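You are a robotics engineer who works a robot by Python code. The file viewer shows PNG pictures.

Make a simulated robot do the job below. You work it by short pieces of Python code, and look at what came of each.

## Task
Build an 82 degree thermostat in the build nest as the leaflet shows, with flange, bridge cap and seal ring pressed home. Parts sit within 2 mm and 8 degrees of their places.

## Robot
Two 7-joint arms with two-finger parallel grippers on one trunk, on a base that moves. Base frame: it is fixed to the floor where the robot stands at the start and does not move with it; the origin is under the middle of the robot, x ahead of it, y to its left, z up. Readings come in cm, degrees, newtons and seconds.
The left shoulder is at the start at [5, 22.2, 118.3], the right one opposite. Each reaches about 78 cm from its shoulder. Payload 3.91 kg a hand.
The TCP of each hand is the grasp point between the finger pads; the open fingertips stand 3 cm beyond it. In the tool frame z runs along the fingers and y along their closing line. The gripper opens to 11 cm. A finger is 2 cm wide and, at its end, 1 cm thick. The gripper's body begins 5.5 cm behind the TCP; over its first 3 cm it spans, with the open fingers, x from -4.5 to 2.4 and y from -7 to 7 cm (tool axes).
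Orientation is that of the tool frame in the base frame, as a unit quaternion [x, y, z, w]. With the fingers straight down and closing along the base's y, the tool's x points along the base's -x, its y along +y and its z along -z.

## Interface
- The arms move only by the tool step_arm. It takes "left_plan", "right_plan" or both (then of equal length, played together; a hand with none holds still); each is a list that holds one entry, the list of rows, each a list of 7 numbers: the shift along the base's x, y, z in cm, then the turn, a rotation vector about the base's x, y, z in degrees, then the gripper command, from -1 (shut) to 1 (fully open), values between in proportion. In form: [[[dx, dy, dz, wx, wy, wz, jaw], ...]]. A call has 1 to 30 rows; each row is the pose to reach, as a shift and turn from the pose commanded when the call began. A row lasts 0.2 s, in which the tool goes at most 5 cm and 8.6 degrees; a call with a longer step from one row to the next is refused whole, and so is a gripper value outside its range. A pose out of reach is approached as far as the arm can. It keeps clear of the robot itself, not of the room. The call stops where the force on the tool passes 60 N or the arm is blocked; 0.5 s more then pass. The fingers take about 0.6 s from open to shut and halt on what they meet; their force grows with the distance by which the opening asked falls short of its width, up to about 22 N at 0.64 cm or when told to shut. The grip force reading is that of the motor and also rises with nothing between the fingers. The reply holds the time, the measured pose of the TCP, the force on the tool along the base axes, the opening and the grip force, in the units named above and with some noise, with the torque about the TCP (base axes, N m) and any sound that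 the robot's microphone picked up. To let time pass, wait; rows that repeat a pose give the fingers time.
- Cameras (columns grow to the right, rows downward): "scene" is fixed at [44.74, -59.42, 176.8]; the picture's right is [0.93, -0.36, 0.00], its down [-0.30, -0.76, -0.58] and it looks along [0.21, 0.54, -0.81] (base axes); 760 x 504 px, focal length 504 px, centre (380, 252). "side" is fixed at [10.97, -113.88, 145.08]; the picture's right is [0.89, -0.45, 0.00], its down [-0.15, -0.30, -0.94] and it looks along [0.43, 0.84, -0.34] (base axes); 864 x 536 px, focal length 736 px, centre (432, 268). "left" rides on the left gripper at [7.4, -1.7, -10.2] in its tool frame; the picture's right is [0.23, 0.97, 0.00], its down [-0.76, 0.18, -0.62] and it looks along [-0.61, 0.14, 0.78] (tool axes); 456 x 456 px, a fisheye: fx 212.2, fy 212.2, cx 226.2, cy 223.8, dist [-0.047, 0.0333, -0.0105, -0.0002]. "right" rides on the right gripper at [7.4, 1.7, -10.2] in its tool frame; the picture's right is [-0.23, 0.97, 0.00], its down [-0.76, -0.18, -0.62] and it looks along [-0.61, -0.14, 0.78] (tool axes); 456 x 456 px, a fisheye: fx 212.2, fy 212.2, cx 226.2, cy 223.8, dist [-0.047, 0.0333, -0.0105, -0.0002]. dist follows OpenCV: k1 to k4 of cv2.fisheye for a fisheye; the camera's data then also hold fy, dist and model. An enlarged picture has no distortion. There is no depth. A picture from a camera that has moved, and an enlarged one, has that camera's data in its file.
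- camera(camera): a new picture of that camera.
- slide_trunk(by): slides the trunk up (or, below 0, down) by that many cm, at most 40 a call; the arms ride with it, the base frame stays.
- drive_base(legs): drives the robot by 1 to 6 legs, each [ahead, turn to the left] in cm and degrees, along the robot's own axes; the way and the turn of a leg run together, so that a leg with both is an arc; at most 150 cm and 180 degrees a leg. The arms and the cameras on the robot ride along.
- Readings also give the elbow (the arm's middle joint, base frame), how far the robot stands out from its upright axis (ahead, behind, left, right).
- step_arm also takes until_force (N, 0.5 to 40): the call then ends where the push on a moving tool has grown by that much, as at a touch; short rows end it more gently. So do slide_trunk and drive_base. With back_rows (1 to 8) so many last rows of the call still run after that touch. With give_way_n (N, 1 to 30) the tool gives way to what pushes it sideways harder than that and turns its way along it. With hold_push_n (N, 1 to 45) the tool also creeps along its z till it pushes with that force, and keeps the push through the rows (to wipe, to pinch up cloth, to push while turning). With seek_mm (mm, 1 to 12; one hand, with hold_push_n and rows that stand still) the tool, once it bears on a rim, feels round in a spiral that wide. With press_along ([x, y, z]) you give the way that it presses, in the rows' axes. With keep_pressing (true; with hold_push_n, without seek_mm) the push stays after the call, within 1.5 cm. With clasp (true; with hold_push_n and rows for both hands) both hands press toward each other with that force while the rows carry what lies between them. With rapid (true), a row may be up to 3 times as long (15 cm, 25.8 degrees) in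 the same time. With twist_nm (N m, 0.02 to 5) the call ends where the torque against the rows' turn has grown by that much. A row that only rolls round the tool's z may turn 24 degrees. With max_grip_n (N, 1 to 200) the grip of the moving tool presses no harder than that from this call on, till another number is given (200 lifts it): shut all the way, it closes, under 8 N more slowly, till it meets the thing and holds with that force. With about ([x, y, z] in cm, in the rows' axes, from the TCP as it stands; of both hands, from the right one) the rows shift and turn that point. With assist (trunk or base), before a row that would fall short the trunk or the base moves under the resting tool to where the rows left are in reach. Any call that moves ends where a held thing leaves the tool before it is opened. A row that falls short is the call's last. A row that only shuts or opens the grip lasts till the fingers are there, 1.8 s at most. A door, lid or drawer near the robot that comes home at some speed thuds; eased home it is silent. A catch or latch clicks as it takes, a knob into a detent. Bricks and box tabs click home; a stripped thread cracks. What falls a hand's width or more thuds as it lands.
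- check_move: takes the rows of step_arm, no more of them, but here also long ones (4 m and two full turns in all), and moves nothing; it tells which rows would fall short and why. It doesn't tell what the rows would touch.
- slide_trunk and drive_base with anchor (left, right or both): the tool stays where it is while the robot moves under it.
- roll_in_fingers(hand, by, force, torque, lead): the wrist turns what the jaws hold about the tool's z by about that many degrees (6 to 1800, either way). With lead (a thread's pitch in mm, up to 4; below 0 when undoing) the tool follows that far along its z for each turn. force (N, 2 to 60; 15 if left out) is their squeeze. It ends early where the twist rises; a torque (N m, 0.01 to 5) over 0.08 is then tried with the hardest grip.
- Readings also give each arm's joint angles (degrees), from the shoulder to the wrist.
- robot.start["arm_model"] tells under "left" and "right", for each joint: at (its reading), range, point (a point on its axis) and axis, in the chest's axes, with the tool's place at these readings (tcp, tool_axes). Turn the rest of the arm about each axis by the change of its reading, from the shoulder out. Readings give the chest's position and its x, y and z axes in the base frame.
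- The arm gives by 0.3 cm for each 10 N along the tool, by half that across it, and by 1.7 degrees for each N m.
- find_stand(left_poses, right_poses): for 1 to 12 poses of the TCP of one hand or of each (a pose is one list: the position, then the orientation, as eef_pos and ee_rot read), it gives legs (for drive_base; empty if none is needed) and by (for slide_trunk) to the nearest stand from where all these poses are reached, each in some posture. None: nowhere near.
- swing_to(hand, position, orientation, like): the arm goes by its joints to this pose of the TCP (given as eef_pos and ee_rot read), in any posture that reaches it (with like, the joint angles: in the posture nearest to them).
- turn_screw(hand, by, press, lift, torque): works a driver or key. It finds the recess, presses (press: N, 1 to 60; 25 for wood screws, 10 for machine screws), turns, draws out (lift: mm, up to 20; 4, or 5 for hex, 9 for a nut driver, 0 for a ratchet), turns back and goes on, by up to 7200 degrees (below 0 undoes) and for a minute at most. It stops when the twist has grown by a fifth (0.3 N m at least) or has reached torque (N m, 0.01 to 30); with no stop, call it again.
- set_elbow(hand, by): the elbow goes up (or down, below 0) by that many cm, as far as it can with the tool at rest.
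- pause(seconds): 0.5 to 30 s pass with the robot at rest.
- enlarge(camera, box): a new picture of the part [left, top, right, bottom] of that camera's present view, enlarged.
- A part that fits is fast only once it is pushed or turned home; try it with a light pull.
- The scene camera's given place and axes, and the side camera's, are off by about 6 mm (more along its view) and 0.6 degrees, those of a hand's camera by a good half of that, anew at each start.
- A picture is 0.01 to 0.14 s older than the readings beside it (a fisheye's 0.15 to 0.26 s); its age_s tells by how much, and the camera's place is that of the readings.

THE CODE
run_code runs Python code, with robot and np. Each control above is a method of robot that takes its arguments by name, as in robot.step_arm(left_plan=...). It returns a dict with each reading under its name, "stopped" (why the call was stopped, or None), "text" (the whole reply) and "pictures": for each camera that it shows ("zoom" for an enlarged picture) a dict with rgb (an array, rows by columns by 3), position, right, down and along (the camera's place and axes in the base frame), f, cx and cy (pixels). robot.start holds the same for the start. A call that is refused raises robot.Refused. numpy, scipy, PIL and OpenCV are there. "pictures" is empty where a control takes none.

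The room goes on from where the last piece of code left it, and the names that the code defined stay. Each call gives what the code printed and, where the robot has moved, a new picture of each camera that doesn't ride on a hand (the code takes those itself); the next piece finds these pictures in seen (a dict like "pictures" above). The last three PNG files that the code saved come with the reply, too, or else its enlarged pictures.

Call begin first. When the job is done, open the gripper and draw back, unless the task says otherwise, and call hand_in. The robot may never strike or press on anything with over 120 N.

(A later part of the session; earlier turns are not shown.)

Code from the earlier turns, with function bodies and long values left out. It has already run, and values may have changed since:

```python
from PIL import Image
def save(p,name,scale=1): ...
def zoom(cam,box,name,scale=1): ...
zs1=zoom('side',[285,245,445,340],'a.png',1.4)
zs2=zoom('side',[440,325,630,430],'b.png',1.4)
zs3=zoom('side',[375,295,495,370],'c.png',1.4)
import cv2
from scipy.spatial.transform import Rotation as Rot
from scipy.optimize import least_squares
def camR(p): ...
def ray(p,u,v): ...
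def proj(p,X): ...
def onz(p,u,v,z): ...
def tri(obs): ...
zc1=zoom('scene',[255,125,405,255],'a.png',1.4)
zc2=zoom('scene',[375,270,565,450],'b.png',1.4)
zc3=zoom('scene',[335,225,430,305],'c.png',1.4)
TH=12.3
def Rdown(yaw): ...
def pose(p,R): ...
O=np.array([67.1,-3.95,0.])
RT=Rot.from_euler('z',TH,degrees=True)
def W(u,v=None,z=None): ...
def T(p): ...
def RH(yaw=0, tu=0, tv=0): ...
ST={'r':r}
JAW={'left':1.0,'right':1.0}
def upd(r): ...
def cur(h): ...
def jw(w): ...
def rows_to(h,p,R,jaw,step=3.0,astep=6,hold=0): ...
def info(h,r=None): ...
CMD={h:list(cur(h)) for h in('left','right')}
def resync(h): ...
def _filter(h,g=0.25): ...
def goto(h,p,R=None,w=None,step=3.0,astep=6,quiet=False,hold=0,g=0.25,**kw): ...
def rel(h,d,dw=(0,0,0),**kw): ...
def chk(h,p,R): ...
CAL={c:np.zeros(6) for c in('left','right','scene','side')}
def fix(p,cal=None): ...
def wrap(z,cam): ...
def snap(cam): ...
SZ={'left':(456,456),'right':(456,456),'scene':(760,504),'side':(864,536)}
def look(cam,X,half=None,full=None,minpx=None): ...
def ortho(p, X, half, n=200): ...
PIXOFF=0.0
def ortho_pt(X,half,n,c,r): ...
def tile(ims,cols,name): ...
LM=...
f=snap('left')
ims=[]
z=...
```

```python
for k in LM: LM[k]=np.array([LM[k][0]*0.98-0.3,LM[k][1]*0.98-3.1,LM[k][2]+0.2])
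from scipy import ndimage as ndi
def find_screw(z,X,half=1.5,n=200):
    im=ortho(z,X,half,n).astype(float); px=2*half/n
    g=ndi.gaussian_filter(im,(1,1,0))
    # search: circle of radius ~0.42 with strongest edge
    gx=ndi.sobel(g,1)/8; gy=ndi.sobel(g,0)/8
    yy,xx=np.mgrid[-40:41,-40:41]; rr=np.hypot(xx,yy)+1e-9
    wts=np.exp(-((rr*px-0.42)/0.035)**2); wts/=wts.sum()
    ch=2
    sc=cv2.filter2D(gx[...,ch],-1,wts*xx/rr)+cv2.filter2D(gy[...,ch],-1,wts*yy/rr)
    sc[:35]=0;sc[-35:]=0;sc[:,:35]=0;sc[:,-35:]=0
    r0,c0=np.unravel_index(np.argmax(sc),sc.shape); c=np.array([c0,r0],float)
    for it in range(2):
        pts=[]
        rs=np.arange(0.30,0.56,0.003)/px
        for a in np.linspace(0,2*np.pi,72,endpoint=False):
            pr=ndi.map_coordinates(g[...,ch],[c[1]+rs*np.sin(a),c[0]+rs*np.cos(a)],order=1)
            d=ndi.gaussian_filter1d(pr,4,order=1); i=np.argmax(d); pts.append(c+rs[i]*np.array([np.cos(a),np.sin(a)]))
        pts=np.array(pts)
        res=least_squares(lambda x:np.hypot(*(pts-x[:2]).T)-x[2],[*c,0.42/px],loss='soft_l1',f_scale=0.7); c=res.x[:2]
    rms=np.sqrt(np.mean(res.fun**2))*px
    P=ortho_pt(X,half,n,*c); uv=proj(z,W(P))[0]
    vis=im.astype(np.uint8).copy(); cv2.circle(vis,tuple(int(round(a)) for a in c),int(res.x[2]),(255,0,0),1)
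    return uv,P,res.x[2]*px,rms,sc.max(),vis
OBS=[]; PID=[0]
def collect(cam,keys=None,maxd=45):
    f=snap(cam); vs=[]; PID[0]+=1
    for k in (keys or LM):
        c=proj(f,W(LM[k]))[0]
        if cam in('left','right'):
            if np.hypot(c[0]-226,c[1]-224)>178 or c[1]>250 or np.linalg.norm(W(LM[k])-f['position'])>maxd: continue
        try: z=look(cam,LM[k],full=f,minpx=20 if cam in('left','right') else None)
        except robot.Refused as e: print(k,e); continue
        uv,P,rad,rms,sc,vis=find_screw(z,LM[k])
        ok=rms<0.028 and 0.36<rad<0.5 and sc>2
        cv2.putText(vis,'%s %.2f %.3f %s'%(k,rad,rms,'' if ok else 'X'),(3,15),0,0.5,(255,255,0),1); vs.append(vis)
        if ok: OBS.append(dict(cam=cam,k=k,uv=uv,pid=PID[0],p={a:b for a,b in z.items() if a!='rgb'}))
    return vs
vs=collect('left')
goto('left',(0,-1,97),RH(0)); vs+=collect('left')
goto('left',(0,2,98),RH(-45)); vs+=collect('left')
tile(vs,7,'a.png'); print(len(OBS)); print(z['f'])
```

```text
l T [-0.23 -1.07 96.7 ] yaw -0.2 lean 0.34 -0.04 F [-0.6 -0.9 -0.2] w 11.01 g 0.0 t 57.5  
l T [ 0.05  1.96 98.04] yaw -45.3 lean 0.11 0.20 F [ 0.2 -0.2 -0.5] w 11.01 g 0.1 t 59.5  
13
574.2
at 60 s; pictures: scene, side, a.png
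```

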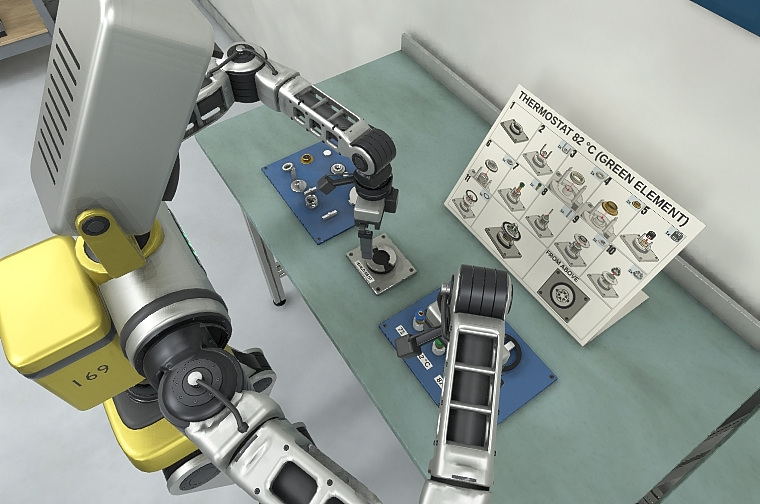

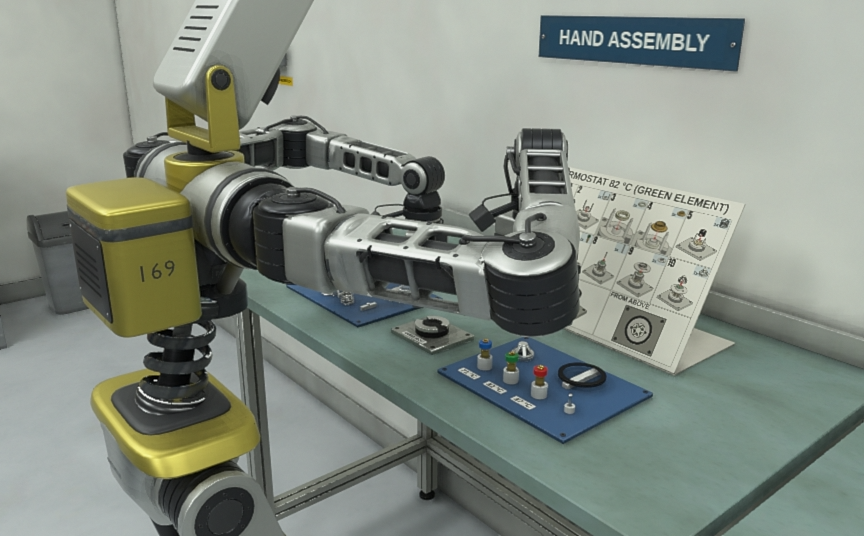

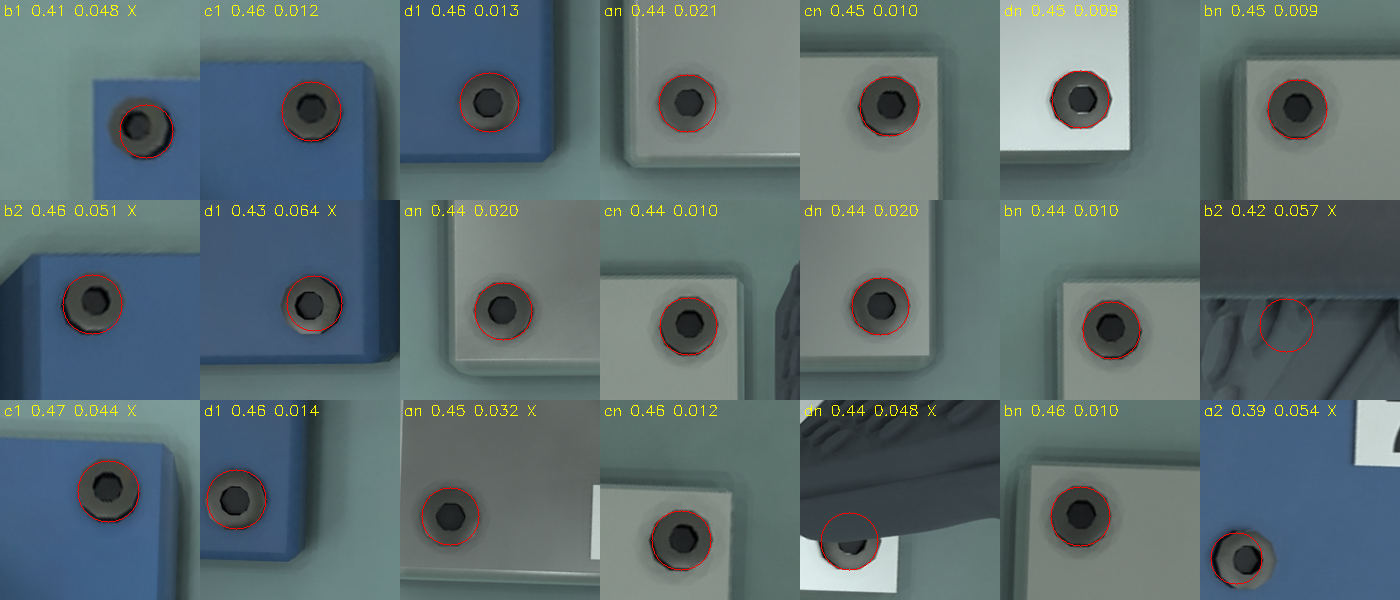

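```python
def find_screw(z,X,half=1.8,n=240):
    im=ortho(z,X,half,n).astype(float); px=2*half/n
    g=ndi.gaussian_filter(im.mean(2),1)
    yy,xx=np.mgrid[-30:31,-30:31]; rr=np.hypot(xx,yy)*px
    k1=(rr<0.16)*1.;k1/=k1.sum();k2=((rr>0.25)&(rr<0.38))*1.;k2/=k2.sum()
    lg=np.log(g+5); a=cv2.filter2D(lg,-1,k1); b=cv2.filter2D(lg,-1,k2); b2=cv2.filter2D(lg*lg,-1,k2)
    sc=b-a-np.sqrt(np.maximum(b2-b*b,0))
    m=28; sc[:m]=-9;sc[-m:]=-9;sc[:,:m]=-9;sc[:,-m:]=-9
    r0,c0=np.unravel_index(np.argmax(sc),sc.shape)
    Y,Xg=np.mgrid[:n,:n]; d=np.hypot(Y-r0,Xg-c0)*px
    inner=np.median(g[d<0.13]); outer=np.percentile(g[(d>0.25)&(d<0.36)],20)
    mask=(g<(inner+outer)/2)&(d<0.30); mask=ndi.binary_opening(ndi.binary_fill_holes(mask),iterations=3)
    if mask.sum()<20: return None,None,0,1,0,im.astype(np.uint8).copy()
    r1,c1=ndi.center_of_mass(mask); rad=np.sqrt(mask.sum()/np.pi)*px
    ev=np.linalg.eigvalsh(np.cov(np.argwhere(mask).T)); ecc=np.sqrt(ev[1]/ev[0])-1
    P=ortho_pt(X,half,n,c1,r1); uv=proj(z,W(P))[0]
    vis=im.astype(np.uint8).copy(); vis[mask&~ndi.binary_erosion(mask)]=(255,0,0)
    return uv,P,rad,ecc,sc.max(),vis
OBS=[]
def collect(cam,keys=None,maxd=40):
    f=snap(cam); vs=[]; PID[0]+=1
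    for k in (keys or LM):
        c=proj(f,W(LM[k]))[0]
        if cam in('left','right'):
            if np.hypot(c[0]-226,c[1]-224)>178 or c[1]>250 or np.linalg.norm(W(LM[k])-f['position'])>maxd: continue
        try: z=look(cam,LM[k],full=f,minpx=24 if cam in('left','right') else None)
        except robot.Refused as e: print(k,e); continue
        uv,P,rad,ecc,sc,vis=find_screw(z,LM[k])
        ok=ecc<0.25 and 0.17<rad<0.25 and sc>0.12
        vis=cv2.resize(vis,(160,160),interpolation=cv2.INTER_AREA)
        cv2.putText(vis,'%s %.2f %.2f %.2f%s'%(k,rad,ecc,sc,'' if ok else ' X'),(3,15),0,0.42,(255,255,0),1); vs.append(vis)
        if ok: OBS.append(dict(cam=cam,k=k,uv=uv,pid=PID[0],p={a:b for a,b in z.items() if a!='rgb'}))
    return vs
vs=collect('left')
for p,R in [((0,-2,98),RH(-90)),((0,-2,104),RH(-90)),((1,0,102),RH(-125)),((0,-2,100),RH(-90,-15,0)),((0,-2,98),RH(0)),((-1,-2,99),RH(0,0,-15)),((2,-2,100),RH(35)),((2,6,104),RH(0,10,10))]:
    c=chk('left',p,R)
    if 'every row' not in c: print(p,c); continue
    goto('left',p,R); upd(robot.pause(seconds=0.5)); vs+=collect('left')
tile(vs,9,'a.png'); print(len(OBS))
```

```text
l T [ 0.01 -2.09 98.16] yaw -89.8 lean 0.32 -0.03 F [-0.6 -0.4 -0.8] w 11.01 g 0.1 t 61.7  
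l T [  0.09  -2.08 104.18] yaw -89.8 lean 0.25 0.05 F [0.2 0.2 0.2] w 11.01 g 0.1 t 63.1  
l T [  0.94   0.02 102.06] yaw -124.9 lean -0.08 0.21 F [ 0.2 -0.5  1.1] w 11.01 g 0.0 t 65.2  
l T [-0.02 -1.98 99.96] yaw -89.9 lean 0.07 15.12 F [-0.5 -0.4  0.1] w 11.01 g 0.0 t 67.4  
l T [ 0.06 -2.06 98.06] yaw -0.0 lean -0.14 -0.22 F [ 0.4 -0.2  0. ] w 11.01 g 0.1 t 71.5  
l T [-0.84 -1.94 98.91] yaw -0.1 lean -15.02 0.02 F [ 0.6 -0.7 -0.2] w 11.01 g 0.1 t 73.0  
l T [  2.03  -1.99 100.04] yaw 35.0 lean 0.20 0.16 F [ 0.3 -0.1  0.8] w 11.01 g 0.0 t 75.2  
l T [  1.97   5.95 103.82] yaw 0.7 lean 10.09 -9.72 F [ 0.7  0.8 -0.4] w 11.01 g 0.0 t 77.6  
53
at 78 s; pictures: scene, side, a.png
```

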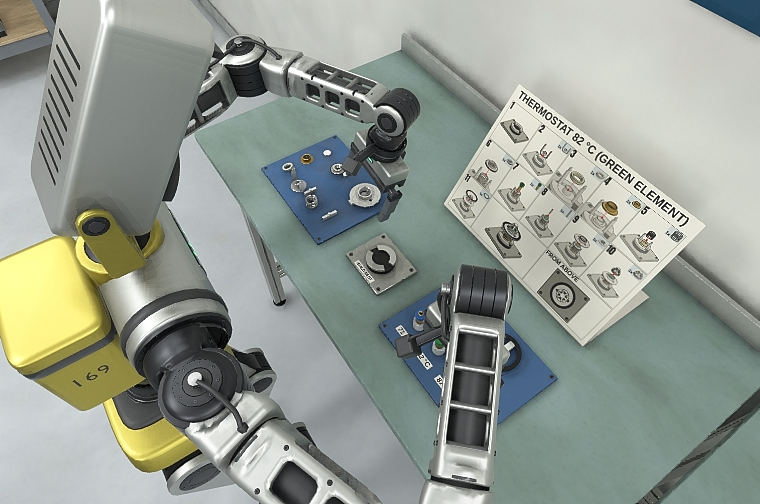

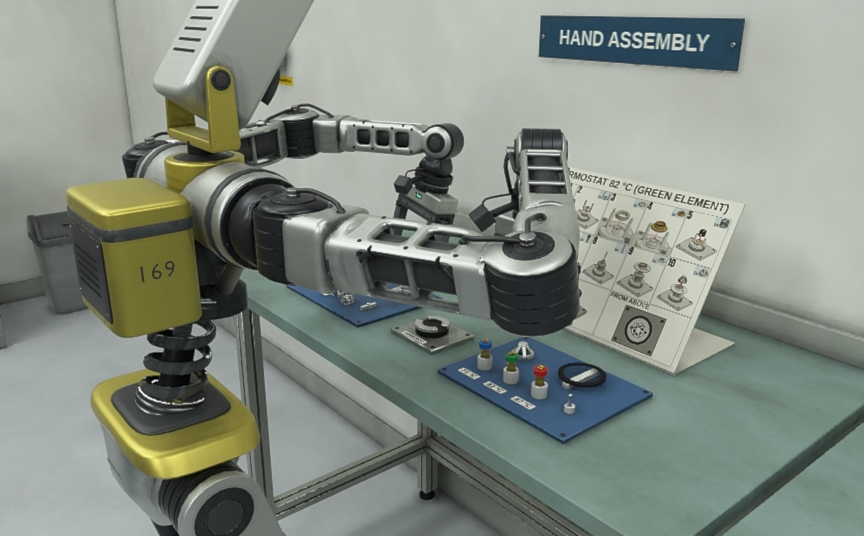

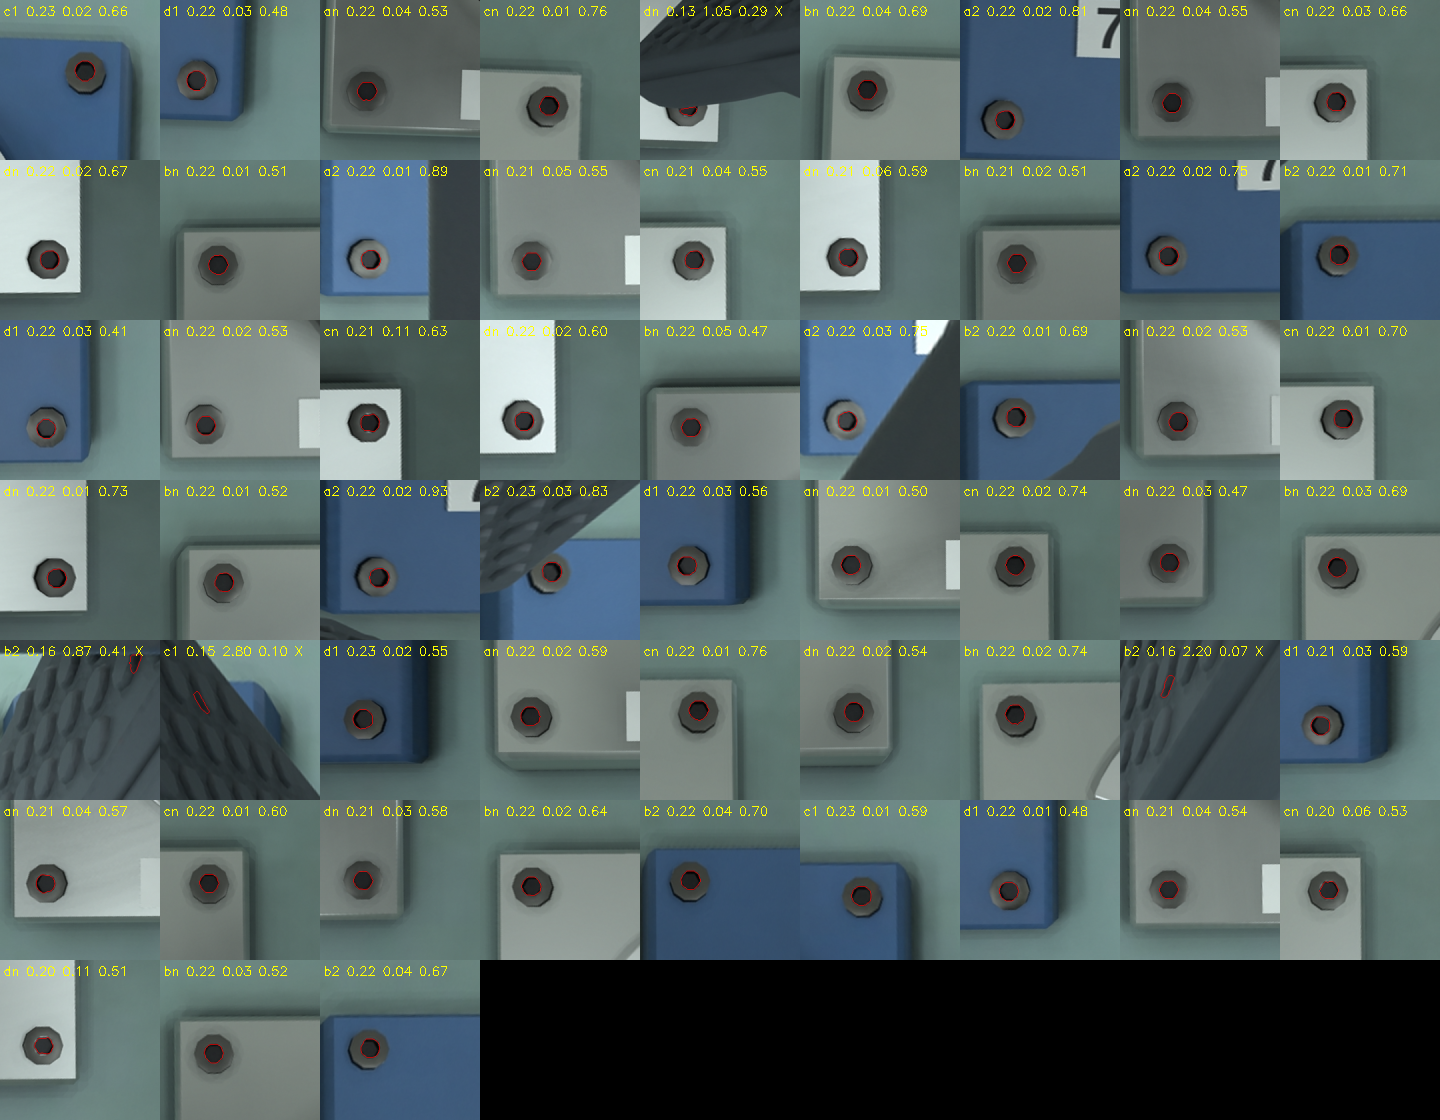

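```python
def bundle(cams,obs,fixLM=(),verbose=True,apply=True):
    ks=sorted({o['k'] for o in obs}-set(fixLM))
    x0=np.r_[np.concatenate([CAL[c] for c in cams]),np.concatenate([LM[k] for k in ks]) if ks else []]
    def unp(x):
        C={c:x[6*i:6*i+6] for i,c in enumerate(cams)}; L=dict(LM); L.update({k:x[6*len(cams)+3*i:6*len(cams)+3*i+3] for i,k in enumerate(ks)}); return C,L
    def res(x,full=False):
        C,L=unp(x); out=[]
        for o in obs:
            p=fix(o['p'],C.get(o['cam'],CAL[o['cam']])); a,d=ray(p,*o['uv']); v=W(L[o['k']])-a
            out.append(RT.inv().apply(v-d*(v@d)))
        out=np.array(out)
        if full: return out
        return np.r_[out.ravel(),(x[6*len(cams):]-x0[6*len(cams):])*0.002]
    sol=least_squares(res,x0,loss='soft_l1',f_scale=0.05)
    C,L=unp(sol.x); e=res(sol.x,True)
    if apply: CAL.update(C); LM.update(L)
    if verbose:
        print(C); print('rms',np.sqrt((e**2).sum(1).mean()))
        for k in ks: print(k,L[k])
        for pid in sorted({o['pid'] for o in obs}):
            ii=[i for i,o in enumerate(obs) if o['pid']==pid]; print(pid,obs[ii[0]]['cam'],len(ii),e[ii].mean(0),e[ii].std(0))
    return C,L
bundle(['left'],OBS);
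```

```text
{'left': array([ 0.337,  0.313, -0.478, -0.06 ,  0.32 , -0.007])}
rms 0.13091902953506168
a2 [ -8.09  -14.081  88.553]
an [-4.517  3.74  89.137]
b2 [ 11.276 -13.716  88.871]
bn [ 3.675  3.753 89.175]
c1 [10.154 10.467 90.618]
cn [ 3.712 -6.438 89.133]
d1 [-8.049 11.034 88.939]
dn [-4.477 -6.464 89.136]
4 left 6 [ 0.077 -0.051 -0.004] [0.298 0.205 0.043]
5 left 5 [ 0.015  0.012 -0.005] [0.009 0.009 0.009]
6 left 6 [-0.003 -0.004  0.004] [0.021 0.011 0.009]
7 left 7 [ 0.012 -0.004 -0.009] [0.022 0.015 0.012]
8 left 6 [-0.026 -0.013  0.004] [0.015 0.021 0.012]
9 left 5 [0.002 0.003 0.007] [0.016 0.01  0.007]
10 left 5 [-0.016  0.022 -0.02 ] [0.025 0.033 0.018]
11 left 6 [0.017 0.003 0.011] [0.009 0.015 0.008]
12 left 7 [-0.005 -0.01  -0.003] [0.011 0.039 0.013]
at 78 s; pictures: none, as the robot has not moved
```

```python
def resid(o):
    p=fix(o['p']); a,d=ray(p,*o['uv']); v=W(LM[o['k']])-a; return RT.inv().apply(v-d*(v@d))
for o in OBS:
    if o['pid']==4 or o['k']=='c1': print(o['pid'],o['k'],resid(o),o['p']['f'],o['p']['cx'],o['p']['cy'],T(onz(fix(o['p']),*o['uv'],88.9)))
```

```text
4 c1 [0.009 0.104 0.031] 1398.4 -595.5 392.8 [11.661 10.733 88.9  ]
4 d1 [-0.324 -0.39  -0.076] 753.9 43.4 1114.9 [-7.733 11.454 88.9  ]
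4 an [-0.051 -0.204  0.02 ] 1448.8 350.8 1039.8 [-4.446  3.918 88.9  ]
4 cn [0.296 0.204 0.012] 1701.1 603.9 226.2 [ 3.525 -6.787 88.9  ]
4 bn [-0.074  0.092 -0.05 ] 1701.1 -24.3 562.6 [ 3.915  3.617 88.9  ]
4 a2 [ 0.607 -0.109  0.037] 1026.9 1113.3 471.7 [ -8.651 -13.588  88.9  ]
12 c1 [-0.01  -0.092 -0.034] 1701.1 278.8 210.1 [11.144 11.112 88.9  ]
at 78 s; pictures: none, as the robot has not moved
```

```python
OBS=[o for o in OBS if o['pid']!=4]; LM['c1']=np.array([11.2,11.1,88.9])
bundle(['left'],[o for o in OBS if o['k']!='c1'])
LM['a1']=np.array([-8.1,36.3,88.9]);LM['b1']=np.array([11.2,36.4,88.9]);LM['d2']=np.array([-8.0,-39.3,88.9]);LM['c2']=np.array([11.3,-39.2,88.9])
def wait(s=0.5): return upd(robot.pause(seconds=s))
vs=[]
for p,R in [((3,18,103),RH(0)),((3,32,103),RH(0)),((2,24,104),RH(-90)),((2,34,102),RH(-90)),((0,30,108),RH(-45))]:
    c=chk('left',p,R)
    if 'every row' not in c: print(p,c); continue
    goto('left',p,R); wait(); vs+=collect('left')
goto('left',(-2,30,106),RH(-45))
for p,R in [((2,-32,105),RH(0)),((3,-18,104),RH(0)),((0,-3,99),RH(0)),((-1,-2,99),RH(0,0,-15)),((2,-2,101),RH(-35)),((0,-4,99),RH(45)),((0,-2,99),RH(90)),((0,-2,101),RH(90,15,0)),((0,-4,104),RH(120)),((2,-26,106),RH(90)),((2,-36,105),RH(70))]:
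    c=chk('right',p,R)
    if 'every row' not in c: print(p,c); continue
    goto('right',p,R); wait(); vs+=collect('right')
tile(vs,10,'a.png'); print(len(OBS))
bundle(['left','right'],OBS);
```

```text
{'left': array([ 0.355,  0.283, -0.46 , -0.026,  0.341,  0.025])}
rms 0.028919318517671024
a2 [ -7.977 -13.872  88.791]
an [-4.521  3.732 89.123]
b2 [ 11.278 -13.71   88.854]
bn [ 3.675  3.765 89.123]
cn [ 3.724 -6.427 89.113]
d1 [-8.059 11.001 88.939]
dn [-4.473 -6.46  89.119]
5 left 5 [ 0.016  0.009 -0.002] [0.007 0.007 0.003]
6 left 6 [0.002 0.002 0.001] [0.007 0.005 0.003]
7 left 7 [ 0.006 -0.004 -0.007] [0.015 0.012 0.008]
8 left 6 [-0.023 -0.013  0.007] [0.012 0.01  0.012]
9 left 5 [ 0.003 -0.001  0.007] [0.019 0.008 0.006]
10 left 5 [-0.02   0.021 -0.023] [0.022 0.034 0.015]
11 left 6 [0.019 0.003 0.011] [0.014 0.012 0.007]
12 left 6 [-0.007 -0.004  0.001] [0.007 0.009 0.002]
l T [  2.95  18.17 103.16] yaw -0.1 lean -0.10 0.13 F [1.1 0.2 0.7] w 11.01 g 0.1 t 79.5  
l T [  3.1   31.84 102.96] yaw -0.0 lean 0.11 -0.01 F [ 0.  -0.3 -0.8] w 11.01 g 0.0 t 81.5  
l T [  1.99  24.01 103.91] yaw -90.0 lean -0.03 -0.32 F [ 0.1 -0.   0. ] w 11.01 g 0.1 t 85.4  
l T [  2.    33.89 102.02] yaw -89.8 lean -0.02 -0.16 F [ 0.2 -0.7  0.8] w 11.01 g 0.1 t 87.2  
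l T [ -0.16  30.18 108.08] yaw -45.2 lean -0.31 -0.09 F [ 0.1  0.6 -0.1] w 11.01 g 0.0 t 89.7  
l T [ -2.05  30.03 106.09] yaw -44.8 lean -0.26 -0.25 F [0.5 0.6 0. ] w 11.01 g 0.1 t 90.8  
r T [  1.93 -32.   104.97] yaw -0.0 lean 0.23 -0.02 F [ 0.2 -0.4 -0.3] w 10.99 g 0.1 t 92.1  
r T [  3.06 -17.9  104.12] yaw -0.1 lean -0.01 -0.11 F [ 1.1 -0.7  0.1] w 10.99 g 0.0 t 94.0  
r T [-0.02 -3.06 99.15] yaw -0.0 lean 0.00 0.00 F [-0.5 -0.2  0. ] w 10.99 g 0.0 t 96.1  
r T [-1.04 -1.92 99.18] yaw -0.0 lean -15.50 -0.06 F [-0.6 -0.2  0.3] w 10.99 g 0.0 t 97.6  
r T [  1.99  -1.83 100.95] yaw -34.9 lean -0.01 0.26 F [ 0.6  0.1 -0.7] w 10.99 g 0.0 t 99.9  
r T [ 0.05 -4.03 98.99] yaw 45.2 lean -0.19 -0.17 F [0.2 0.1 0. ] w 10.99 g 0.0 t 103.5  
(0, -2, 99) right hand would fall short: row 1 (row 1: joint 7 at its end (1 is at the shoulder); short by 1.2 cm and 23.0 degrees; another posture of the arm reaches the last pose; with assist the robot looks for a place from which the rows are in reach)
(0, -2, 101) right hand would fall short: row 1 (row 1: joint 7 at its end (1 is at the shoulder); short by 1.5 cm and 25.0 degrees; another posture of the arm reaches the last pose; with assist the robot looks for a place from which the rows are in reach)
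(0, -4, 104) right hand would fall short: row 1 (row 1: joint 7 at its end (1 is at the shoulder); short by 3.5 cm and 53.0 degrees; another posture of the arm reaches the last pose; with assist the robot looks for a place from which the rows are in reach)
(2, -26, 106) right hand would fall short: row 1 (row 1: joint 7 at its end (1 is at the shoulder); short by 15.5 cm and 30.0 degrees; another posture of the arm reaches the last pose; with assist the robot looks for a place from which the rows are in reach)
(2, -36, 105) right hand would fall short: row 1 (row 1: joint 7 at its end (1 is at the shoulder); short by 20.2 cm and 15.0 degrees; another posture of the arm reaches the last pose; with assist the robot looks for a place from which the rows are in reach)
90
{'left': array([ 0.372,  0.234, -0.527,  0.229,  0.412,  0.012]), 'right': array([ 0.149,  0.144,  0.462, -0.563, -0.083, -0.098])}
rms 0.05711937218175305
a1 [-8.187 36.168 89.005]
a2 [ -7.942 -13.744  89.049]
an [-4.511  3.719 89.206]
b1 [11.006 36.245 89.02 ]
b2 [ 11.259 -13.719  88.97 ]
bn [ 3.683  3.748 89.195]
c1 [11.2   11.094 88.976]
c2 [ 11.475 -39.004  88.775]
cn [ 3.708 -6.429 89.236]
d1 [-8.051 11.007 88.963]
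d2 [ -7.892 -39.105  88.821]
dn [-4.474 -6.459 89.246]
5 left 5 [ 0.022 -0.004  0.005] [0.008 0.01  0.004]
6 left 6 [ 0.006  0.019 -0.007] [0.005 0.007 0.006]
7 left 7 [ 0.018 -0.002 -0.009] [0.017 0.016 0.013]
8 left 6 [-0.021 -0.035  0.023] [0.011 0.018 0.02 ]
9 left 5 [ 0.004 -0.003  0.008] [0.026 0.012 0.006]
10 left 5 [-0.004  0.017 -0.014] [0.019 0.03  0.013]
11 left 6 [ 0.01  -0.01   0.008] [0.02  0.011 0.01 ]
12 left 7 [-0.027 -0.005  0.001] [0.015 0.013 0.009]
13 left 2 [-0.072 -0.016 -0.029] [0.001 0.003 0.013]
14 left 3 [0.046 0.042 0.022] [0.056 0.016 0.01 ]
15 left 3 [-0.031 -0.02   0.004] [0.02  0.019 0.015]
16 left 2 [-0.027  0.047 -0.021] [0.023 0.023 0.017]
17 left 3 [ 0.054 -0.055  0.004] [0.038 0.036 0.01 ]
18 right 3 [0.026 0.013 0.024] [0.021 0.018 0.018]
19 right 5 [-0.056 -0.037 -0.029] [0.017 0.024 0.019]
20 right 5 [0.071 0.032 0.025] [0.021 0.02  0.025]
21 right 5 [-0.071 -0.011 -0.05 ] [0.016 0.028 0.015]
22 right 7 [-0.002  0.007  0.003] [0.015 0.014 0.013]
23 right 5 [0.036 0.044 0.012] [0.011 0.027 0.014]
at 104 s; pictures: scene, side, a.png
```

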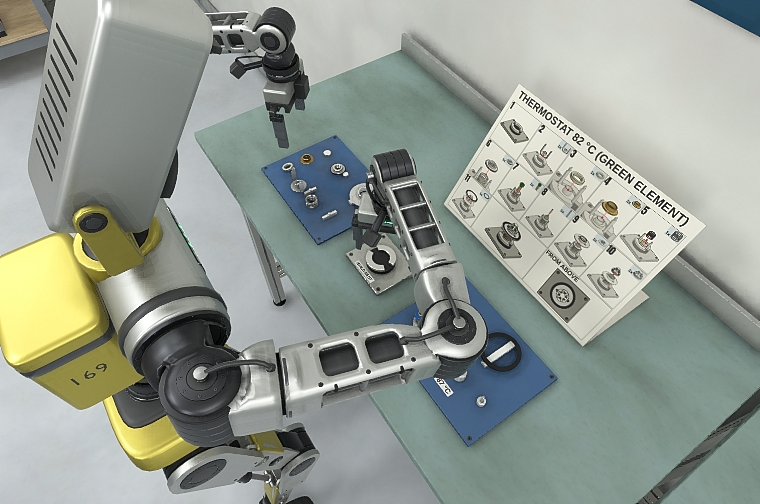

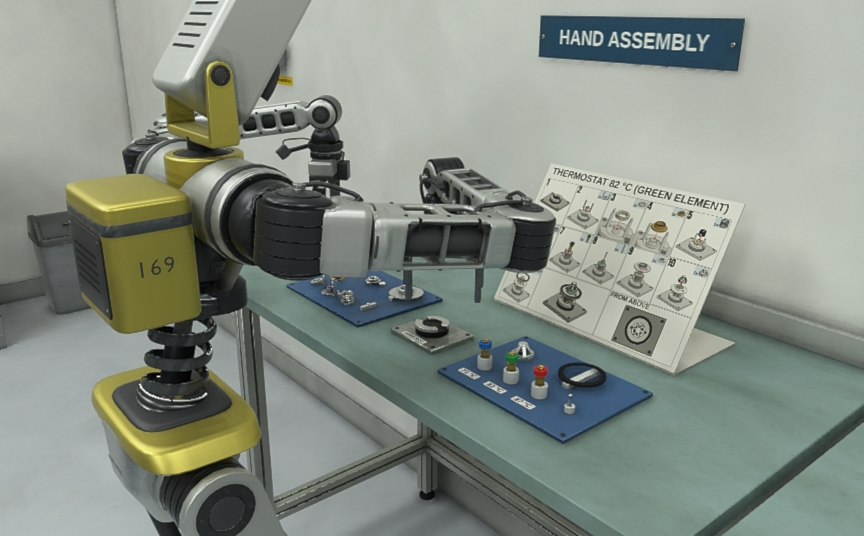

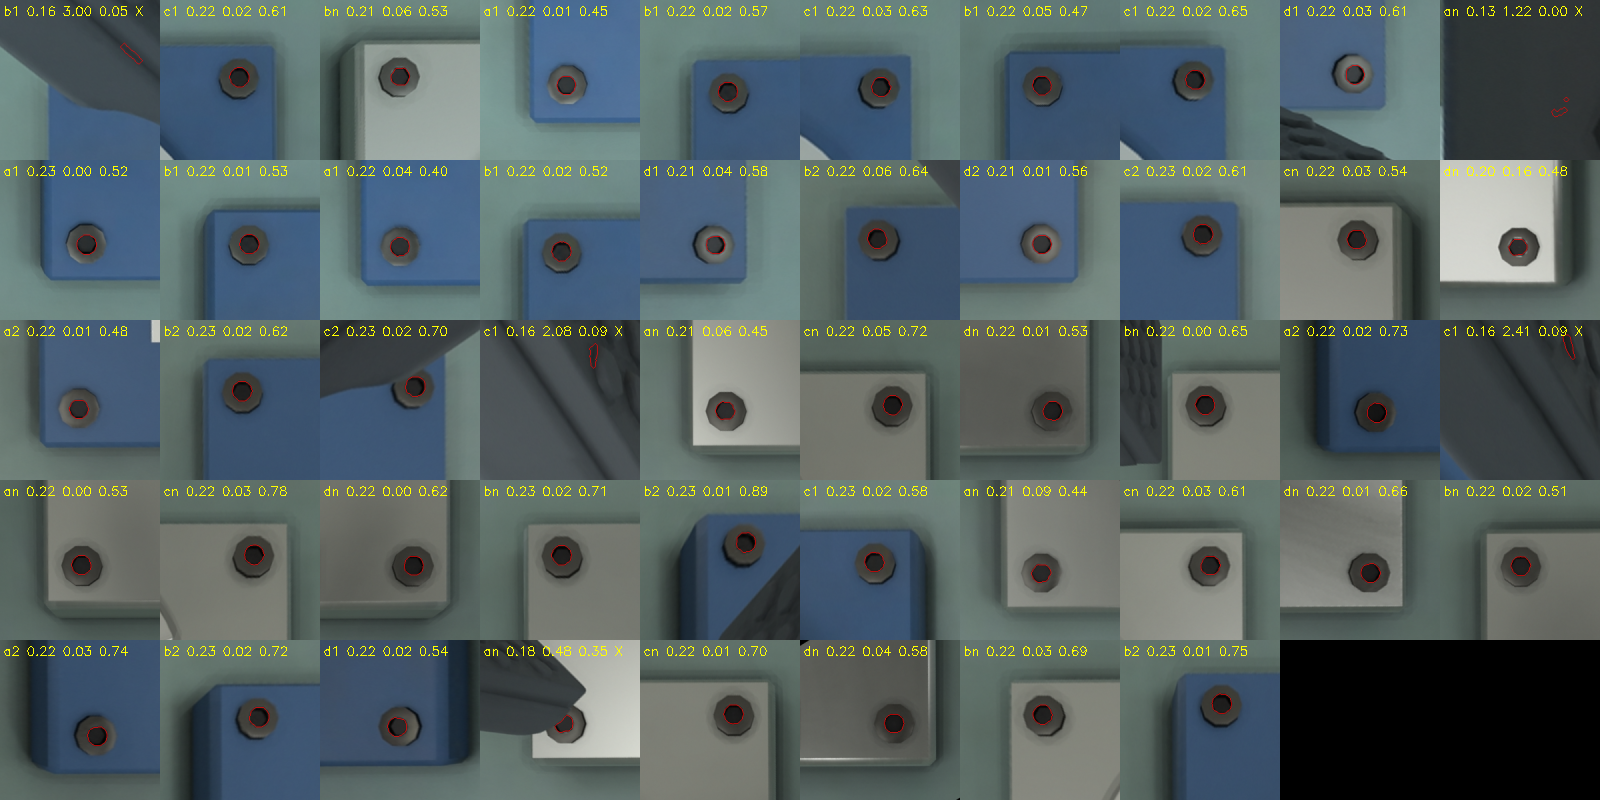

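```python
def pert(p,d):
    # d: shift (world) + rotation (deg, world) about the TCP
    q=dict(p); Rm=Rot.from_rotvec(d[3:],degrees=True).as_matrix(); c=p['tcp'][0]
    q['position']=c+Rm@(p['position']-c)+d[:3]
    for k in('right','down','along'): q[k]=Rm@p[k]
    return q
def mapLM(m):
    yaw=np.radians(m[0]); Rz=np.array([[np.cos(yaw),-np.sin(yaw)],[np.sin(yaw),np.cos(yaw)]]); L={}
    for sfx,c,dims,z in(('n',m[1:3],m[7:9],m[11]),('1',m[3:5],m[9:11],m[12]),('2',m[5:7],m[9:11],m[12])):
        for k,sg in dict(a=(-1,1),b=(1,1),c=(1,-1),d=(-1,-1)).items(): L[k+sfx]=np.r_[c+Rz@(np.array(sg)*dims/2),z]
    return L
pids=sorted({o['pid'] for o in OBS})
def res2(x,full=False):
    L=mapLM(x[:13]); C={'left':x[13:19],'right':x[19:25]}; D=x[25:].reshape(-1,6); out=[]
    for o in OBS:
        p=pert(fix(o['p'],C[o['cam']]),D[pids.index(o['pid'])]); a,d=ray(p,*o['uv']); v=W(L[o['k']])-a; out.append(v-d*(v@d))
    out=np.array(out)
    if full: return out
    return np.r_[out.ravel()/0.01,(D/np.array([.04,.04,.04,.12,.12,.12])).ravel()]
x0=np.r_[0.2,-0.4,-1.35,1.5,23.6,1.7,-26.4,8.2,10.2,19.2,25.2,89.2,88.95,CAL['left'],CAL['right'],np.zeros(6*len(pids))]
sol=least_squares(res2,x0,loss='soft_l1',f_scale=2,max_nfev=12)
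print(sol.x[:13]); print(sol.x[13:25]); print(np.c_[pids,sol.x[25:].reshape(-1,6)]); e=res2(sol.x,True); print(np.sqrt((e**2).sum(1).mean()))
```

```text
[  0.267  -0.405  -1.367   1.482  23.642   1.71  -26.361   8.201  10.2    19.207  25.198  89.165  88.96 ]
[ 0.329  0.281 -0.509  0.075  0.311  0.025  0.167 -0.049  0.438 -0.146 -0.061 -0.031]
[[ 5.     0.019  0.012  0.022  0.003 -0.008  0.052]
 [ 6.     0.006  0.012  0.008 -0.03   0.009 -0.023]
 [ 7.     0.008 -0.027 -0.032  0.    -0.057 -0.109]
 [ 8.    -0.    -0.026  0.026 -0.051  0.075  0.047]
 [ 9.    -0.006 -0.019  0.035  0.027  0.02   0.087]
 [10.     0.01   0.028 -0.111  0.055  0.013 -0.072]
 [11.     0.006 -0.021  0.049 -0.024  0.01   0.032]
 [12.    -0.013  0.002  0.033 -0.053  0.062 -0.058]
 [13.    -0.027 -0.032 -0.054 -0.032  0.148 -0.042]
 [14.     0.009  0.052  0.056  0.027 -0.054  0.04 ]
 [15.    -0.035 -0.02   0.03  -0.097  0.033 -0.12 ]
 [16.    -0.009  0.045 -0.106  0.053  0.041  0.118]
 [17.     0.034 -0.049 -0.016 -0.008 -0.148  0.052]
 [18.    -0.005  0.026  0.038  0.066 -0.031 -0.001]
 [19.    -0.025 -0.057 -0.058 -0.043  0.118 -0.027]
 [20.     0.038  0.043  0.124 -0.003 -0.072  0.049]
 [21.    -0.041 -0.031 -0.095 -0.026  0.038  0.037]
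 [22.    -0.005  0.014  0.013 -0.019  0.023 -0.027]
 [23.     0.039  0.057 -0.02   0.059 -0.021 -0.035]]
0.003931281602316885
at 104 s; pictures: none, as the robot has not moved
```

```python
m=sol.x[:13].copy(); Lw={k:W(v) for k,v in mapLM(m).items()}
O=W(m[1],m[2],0); TH=TH+m[0]; RT=Rot.from_euler('z',TH,degrees=True)
LM={k:T(v) for k,v in Lw.items()}; CAL['left']=sol.x[13:19].copy(); CAL['right']=sol.x[19:25].copy()
print(O,TH,LM)
def localize(cam,keys=None,maxd=40,nmax=6,verbose=True):
    wait(0.5); f=snap(cam); obs=[]
    ks=sorted(keys or LM,key=lambda k:np.linalg.norm(W(LM[k])-f['position']))
    for k in ks:
        c=proj(f,W(LM[k]))[0]
        if np.hypot(c[0]-226,c[1]-224)>180 or c[1]>250 or np.linalg.norm(W(LM[k])-f['position'])>maxd: continue
        try: z=look(cam,LM[k],full=f,minpx=24)
        except robot.Refused: continue
        uv,P,rad,ecc,sc,vis=find_screw(z,LM[k],half=0.9,n=120)
        if ecc<0.15 and 0.19<rad<0.245 and sc>0.2: obs.append((k,z,uv))
        if len(obs)>=nmax: break
    def res(d):
        out=[]
        for k,z,uv in obs:
            a,dd=ray(pert(z,d),*uv); v=W(LM[k])-a; out+=list((v-dd*(v@dd))/0.006)
        return np.r_[out,d/np.array([.04,.04,.06,.08,.08,.08])]
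    sl=least_squares(res,np.zeros(6),loss='soft_l1',f_scale=2); d=sl.x
    f['d']=d; f['true']=(f['tcp'][0]+d[:3],Rot.from_rotvec(d[3:],degrees=True)*f['tcp'][1])
    if verbose: print('loc',cam,[o[0] for o in obs],'d',RT.inv().apply(d[:3]).round(2),d[3:].round(2),'res %.3f'%(np.abs(sl.fun[:-6]).max()*0.006 if obs else -1),'true',T(f['true'][0]).round(2))
    return f
def see(f,X,half=None,minpx=20):
    z=look(f['cam'],X,half=half,full=f,minpx=minpx if f['cam'] in('left','right') else None)
    if 'd' in f: z=pert(z,f['d']); z['true']=f['true']
    return z
goto('right',(-12,-34,110),RH(0))
goto('left',(0,30,106),RH(0))
# fixed cameras
for cam in('scene','side'):
    pass
FO=[]
for cam,z,pts in [('scene',zc1,dict(a1=(182,234),b1=(558,66),c1=(870,412),d1=(472,618))),('scene',zc2,dict(a2=(196,218),b2=(501,32),c2=(851,418),d2=(529,660))),('scene',zc3,dict(an=(254,257),bn=(539,103),cn=(786,394),dn=(494,564))),
                  ('side',zs1,dict(a1=(50,311),b1=(613,171),c1=(1149,412),d1=(557,592))),('side',zs2,dict(a2=(29,319),b2=(548,121),d2=(781,736))),('side',zs3,dict(an=(225,329),cn=(931,393),dn=(580,517)))]:
    for k,uv in pts.items(): FO.append(dict(cam=cam,k=k,uv=(np.array(uv)+0.5)/1.4-0.5,pid=100+(cam=='side'),p=wrap(z,cam)))
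bundle(['scene','side'],FO,fixLM=list(LM));
```

```text
[66.995 -5.372  0.   ] 12.566702880024042 {'an': array([-4.101,  5.1  , 89.165]), 'bn': array([ 4.101,  5.1  , 89.165]), 'cn': array([ 4.101, -5.1  , 89.165]), 'dn': array([-4.101, -5.1  , 89.165]), 'a1': array([-7.6  , 37.599, 88.96 ]), 'b1': array([11.608, 37.599, 88.96 ]), 'c1': array([11.608, 12.401, 88.96 ]), 'd1': array([-7.6  , 12.401, 88.96 ]), 'a2': array([ -7.605, -12.404,  88.96 ]), 'b2': array([ 11.603, -12.404,  88.96 ]), 'c2': array([ 11.603, -37.602,  88.96 ]), 'd2': array([ -7.605, -37.602,  88.96 ])}
r T [-12.11 -33.83 110.1 ] yaw -0.3 lean 0.10 -0.13 F [1.1 0.4 0.1] w 10.99 g 0.1 t 107.1  
l T [ -0.04  30.11 105.8 ] yaw 0.1 lean -0.11 0.01 F [ 0.6 -0.4 -0.1] w 11.01 g 0.1 t 109.1  
{'scene': array([ 0.086,  0.208,  0.684,  0.646, -0.479, -0.008]), 'side': array([ 0.152,  0.532, -0.036, -0.214, -0.295,  0.298])}
rms 0.014646788652665586
100 scene 12 [ 0. -0.  0.] [0.012 0.01  0.006]
101 side 10 [-0. -0. -0.] [0.004 0.006 0.009]
at 109 s; pictures: scene, side
```

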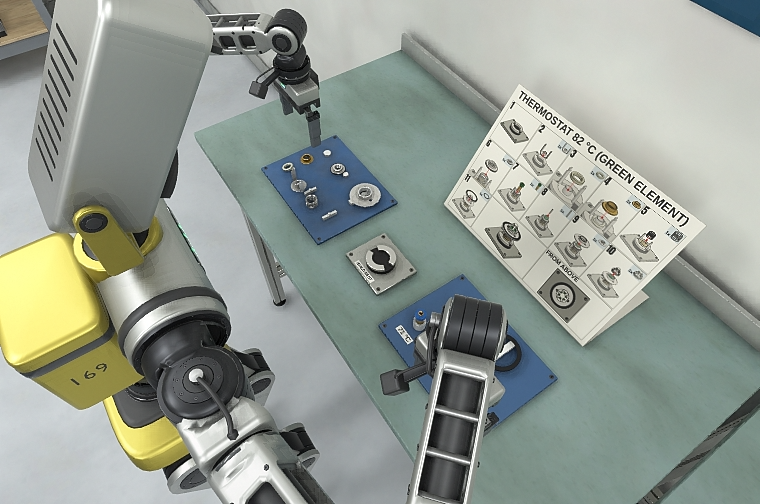

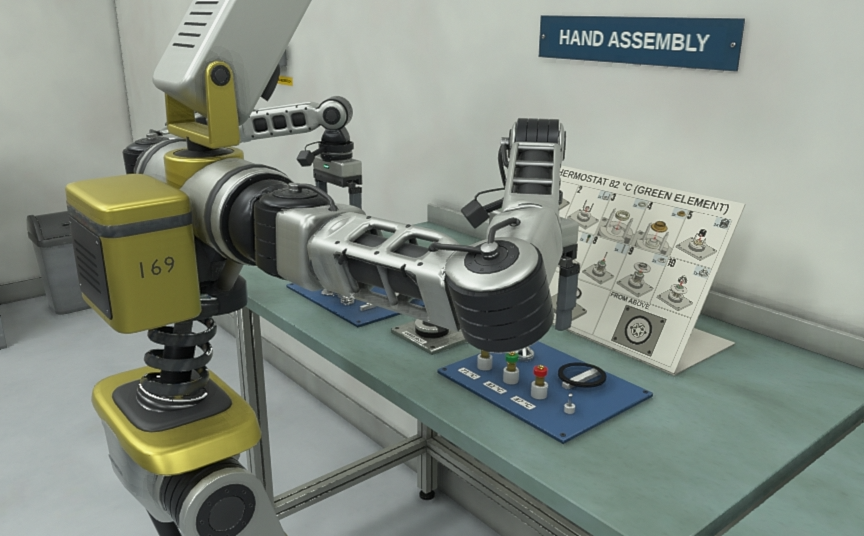

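```python
def virt(p,X,half,n=456,up=None):
    # virtual pinhole at p's place, looking at X (bench), vertical up
    Xw=W(X); a=Xw-p['position']; D=np.linalg.norm(a); a/=D
    upv=np.array([0,0,1.]) if up is None else RT.apply(up)
    if up is None and abs(a[2])>0.97: upv=RT.apply([1,0,0])
    rt=np.cross(a,upv); rt/=np.linalg.norm(rt); dn=np.cross(a,rt); f=n/2*D/half
    q=dict(position=p['position'],right=rt,down=dn,along=a,f=f,cx=(n-1)/2,cy=(n-1)/2)
    g=(np.arange(n)-(n-1)/2)/f; cc,rr=np.meshgrid(g,g)
    P=p['position']+a+cc.reshape(-1,1)*rt+rr.reshape(-1,1)*dn
    uv=proj(p,P).astype(np.float32).reshape(n,n,2)
    q['rgb']=cv2.remap(np.asarray(p['rgb']).astype(np.uint8),uv[...,0],uv[...,1],cv2.INTER_CUBIC)
    for k in('true','w','cam'): 
        if k in p: q[k]=p[k]
    return q
def Wn(P): return O+RT.apply(np.atleast_2d(P))
zc1w,zs1w,zc2w,zs2w,zc3w,zs3w=wrap(zc1,'scene'),wrap(zs1,'side'),wrap(zc2,'scene'),wrap(zs2,'side'),wrap(zc3,'scene'),wrap(zs3,'side')
PT={}
def t2(p1,a,p2,b): return T(tri([(p1,*((np.array(a)+.5)/1.4-.5)),(p2,*((np.array(b)+.5)/1.4-.5))])[0])
for n,a,b in [('ring',(303,224),(240,286)),('brass',(404,172),(394,238)),('frame',(360,312),(340,335)),('spring',(431,398),(469,381)),('valve',(574,224),(665,265)),('flange',(722,364),(916,341))]: PT[n]=t2(zc1w,a,zs1w,b)
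for n,a,b in [('cap',(476,134),(528,158)),('seal',(652,318),(905,350)),('green',(418,266),(459,220)),('pin',(584,497),(831,484))]: PT[n]=t2(zc2w,a,zs2w,b)
for k in PT: print(k,PT[k])
VW={k:[] for k in PT}; VW['nest']=[]
HALF=dict(ring=2.2,brass=2.2,frame=3.6,spring=2.4,valve=2.6,flange=4.4,cap=2.8,seal=4.6,green=3.4,pin=2.0,nest=4)
def grab(h,names,f=None):
    f=f or localize(h)
    for n in names:
        z=see(f,PT[n],HALF[n]); VW[n].append(z)
    return f
goto('left',(3,31,99),RH(0)); grab('left',['ring','brass','frame','valve'])
goto('left',(3,21,99),RH(0)); grab('left',['spring','frame','flange'])
goto('left',(2,24,99.5),RH(-90)); grab('left',['ring','brass','frame','valve','spring'])
tile([virt(z,PT[n],HALF[n])['rgb'] for n in['ring','brass','frame','valve','spring','flange'] for z in VW[n]],4,'a.png')
```

```text
ring [-3.138 34.673 89.528]
brass [ 2.008 34.745 89.787]
frame [-3.819 28.227 90.133]
spring [-3.899 21.811 90.787]
valve [ 6.526 27.697 89.954]
flange [ 7.012 16.683 90.839]
cap [  5.565 -17.264  91.404]
seal [  6.811 -29.03   90.117]
green [ -1.978 -21.959  93.697]
pin [ -1.969 -33.968  91.594]
l T [ 3.11 30.84 99.24] yaw -0.2 lean 0.11 -0.01 F [ 0.2  0.7 -0.4] w 11.01 g 0.1 t 110.1  
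loc left ['a1', 'b1', 'c1'] d [-0.04 -0.01 -0.07] [-0.02  0.06  0.06] res 0.002 true [ 3.07 30.79 99.16]
l T [ 3.09 21.09 99.17] yaw -0.2 lean -0.13 -0.10 F [ 0.4  0.2 -0.5] w 11.01 g 0.1 t 111.8  
loc left ['bn', 'c1'] d [-0.09  0.1  -0.09] [0.05 0.08 0.02] res 0.003 true [ 3.01 21.17 99.08]
l T [ 2.05 23.91 99.39] yaw -90.1 lean 0.32 -0.04 F [ 0.5 -0.1 -0.3] w 11.01 g 0.0 t 115.6  
loc left ['d1', 'c1'] d [-0.1   0.01 -0.06] [ 0.01  0.04 -0.1 ] res 0.001 true [ 1.95 23.92 99.36]
at 116 s; pictures: scene, side, a.png
```

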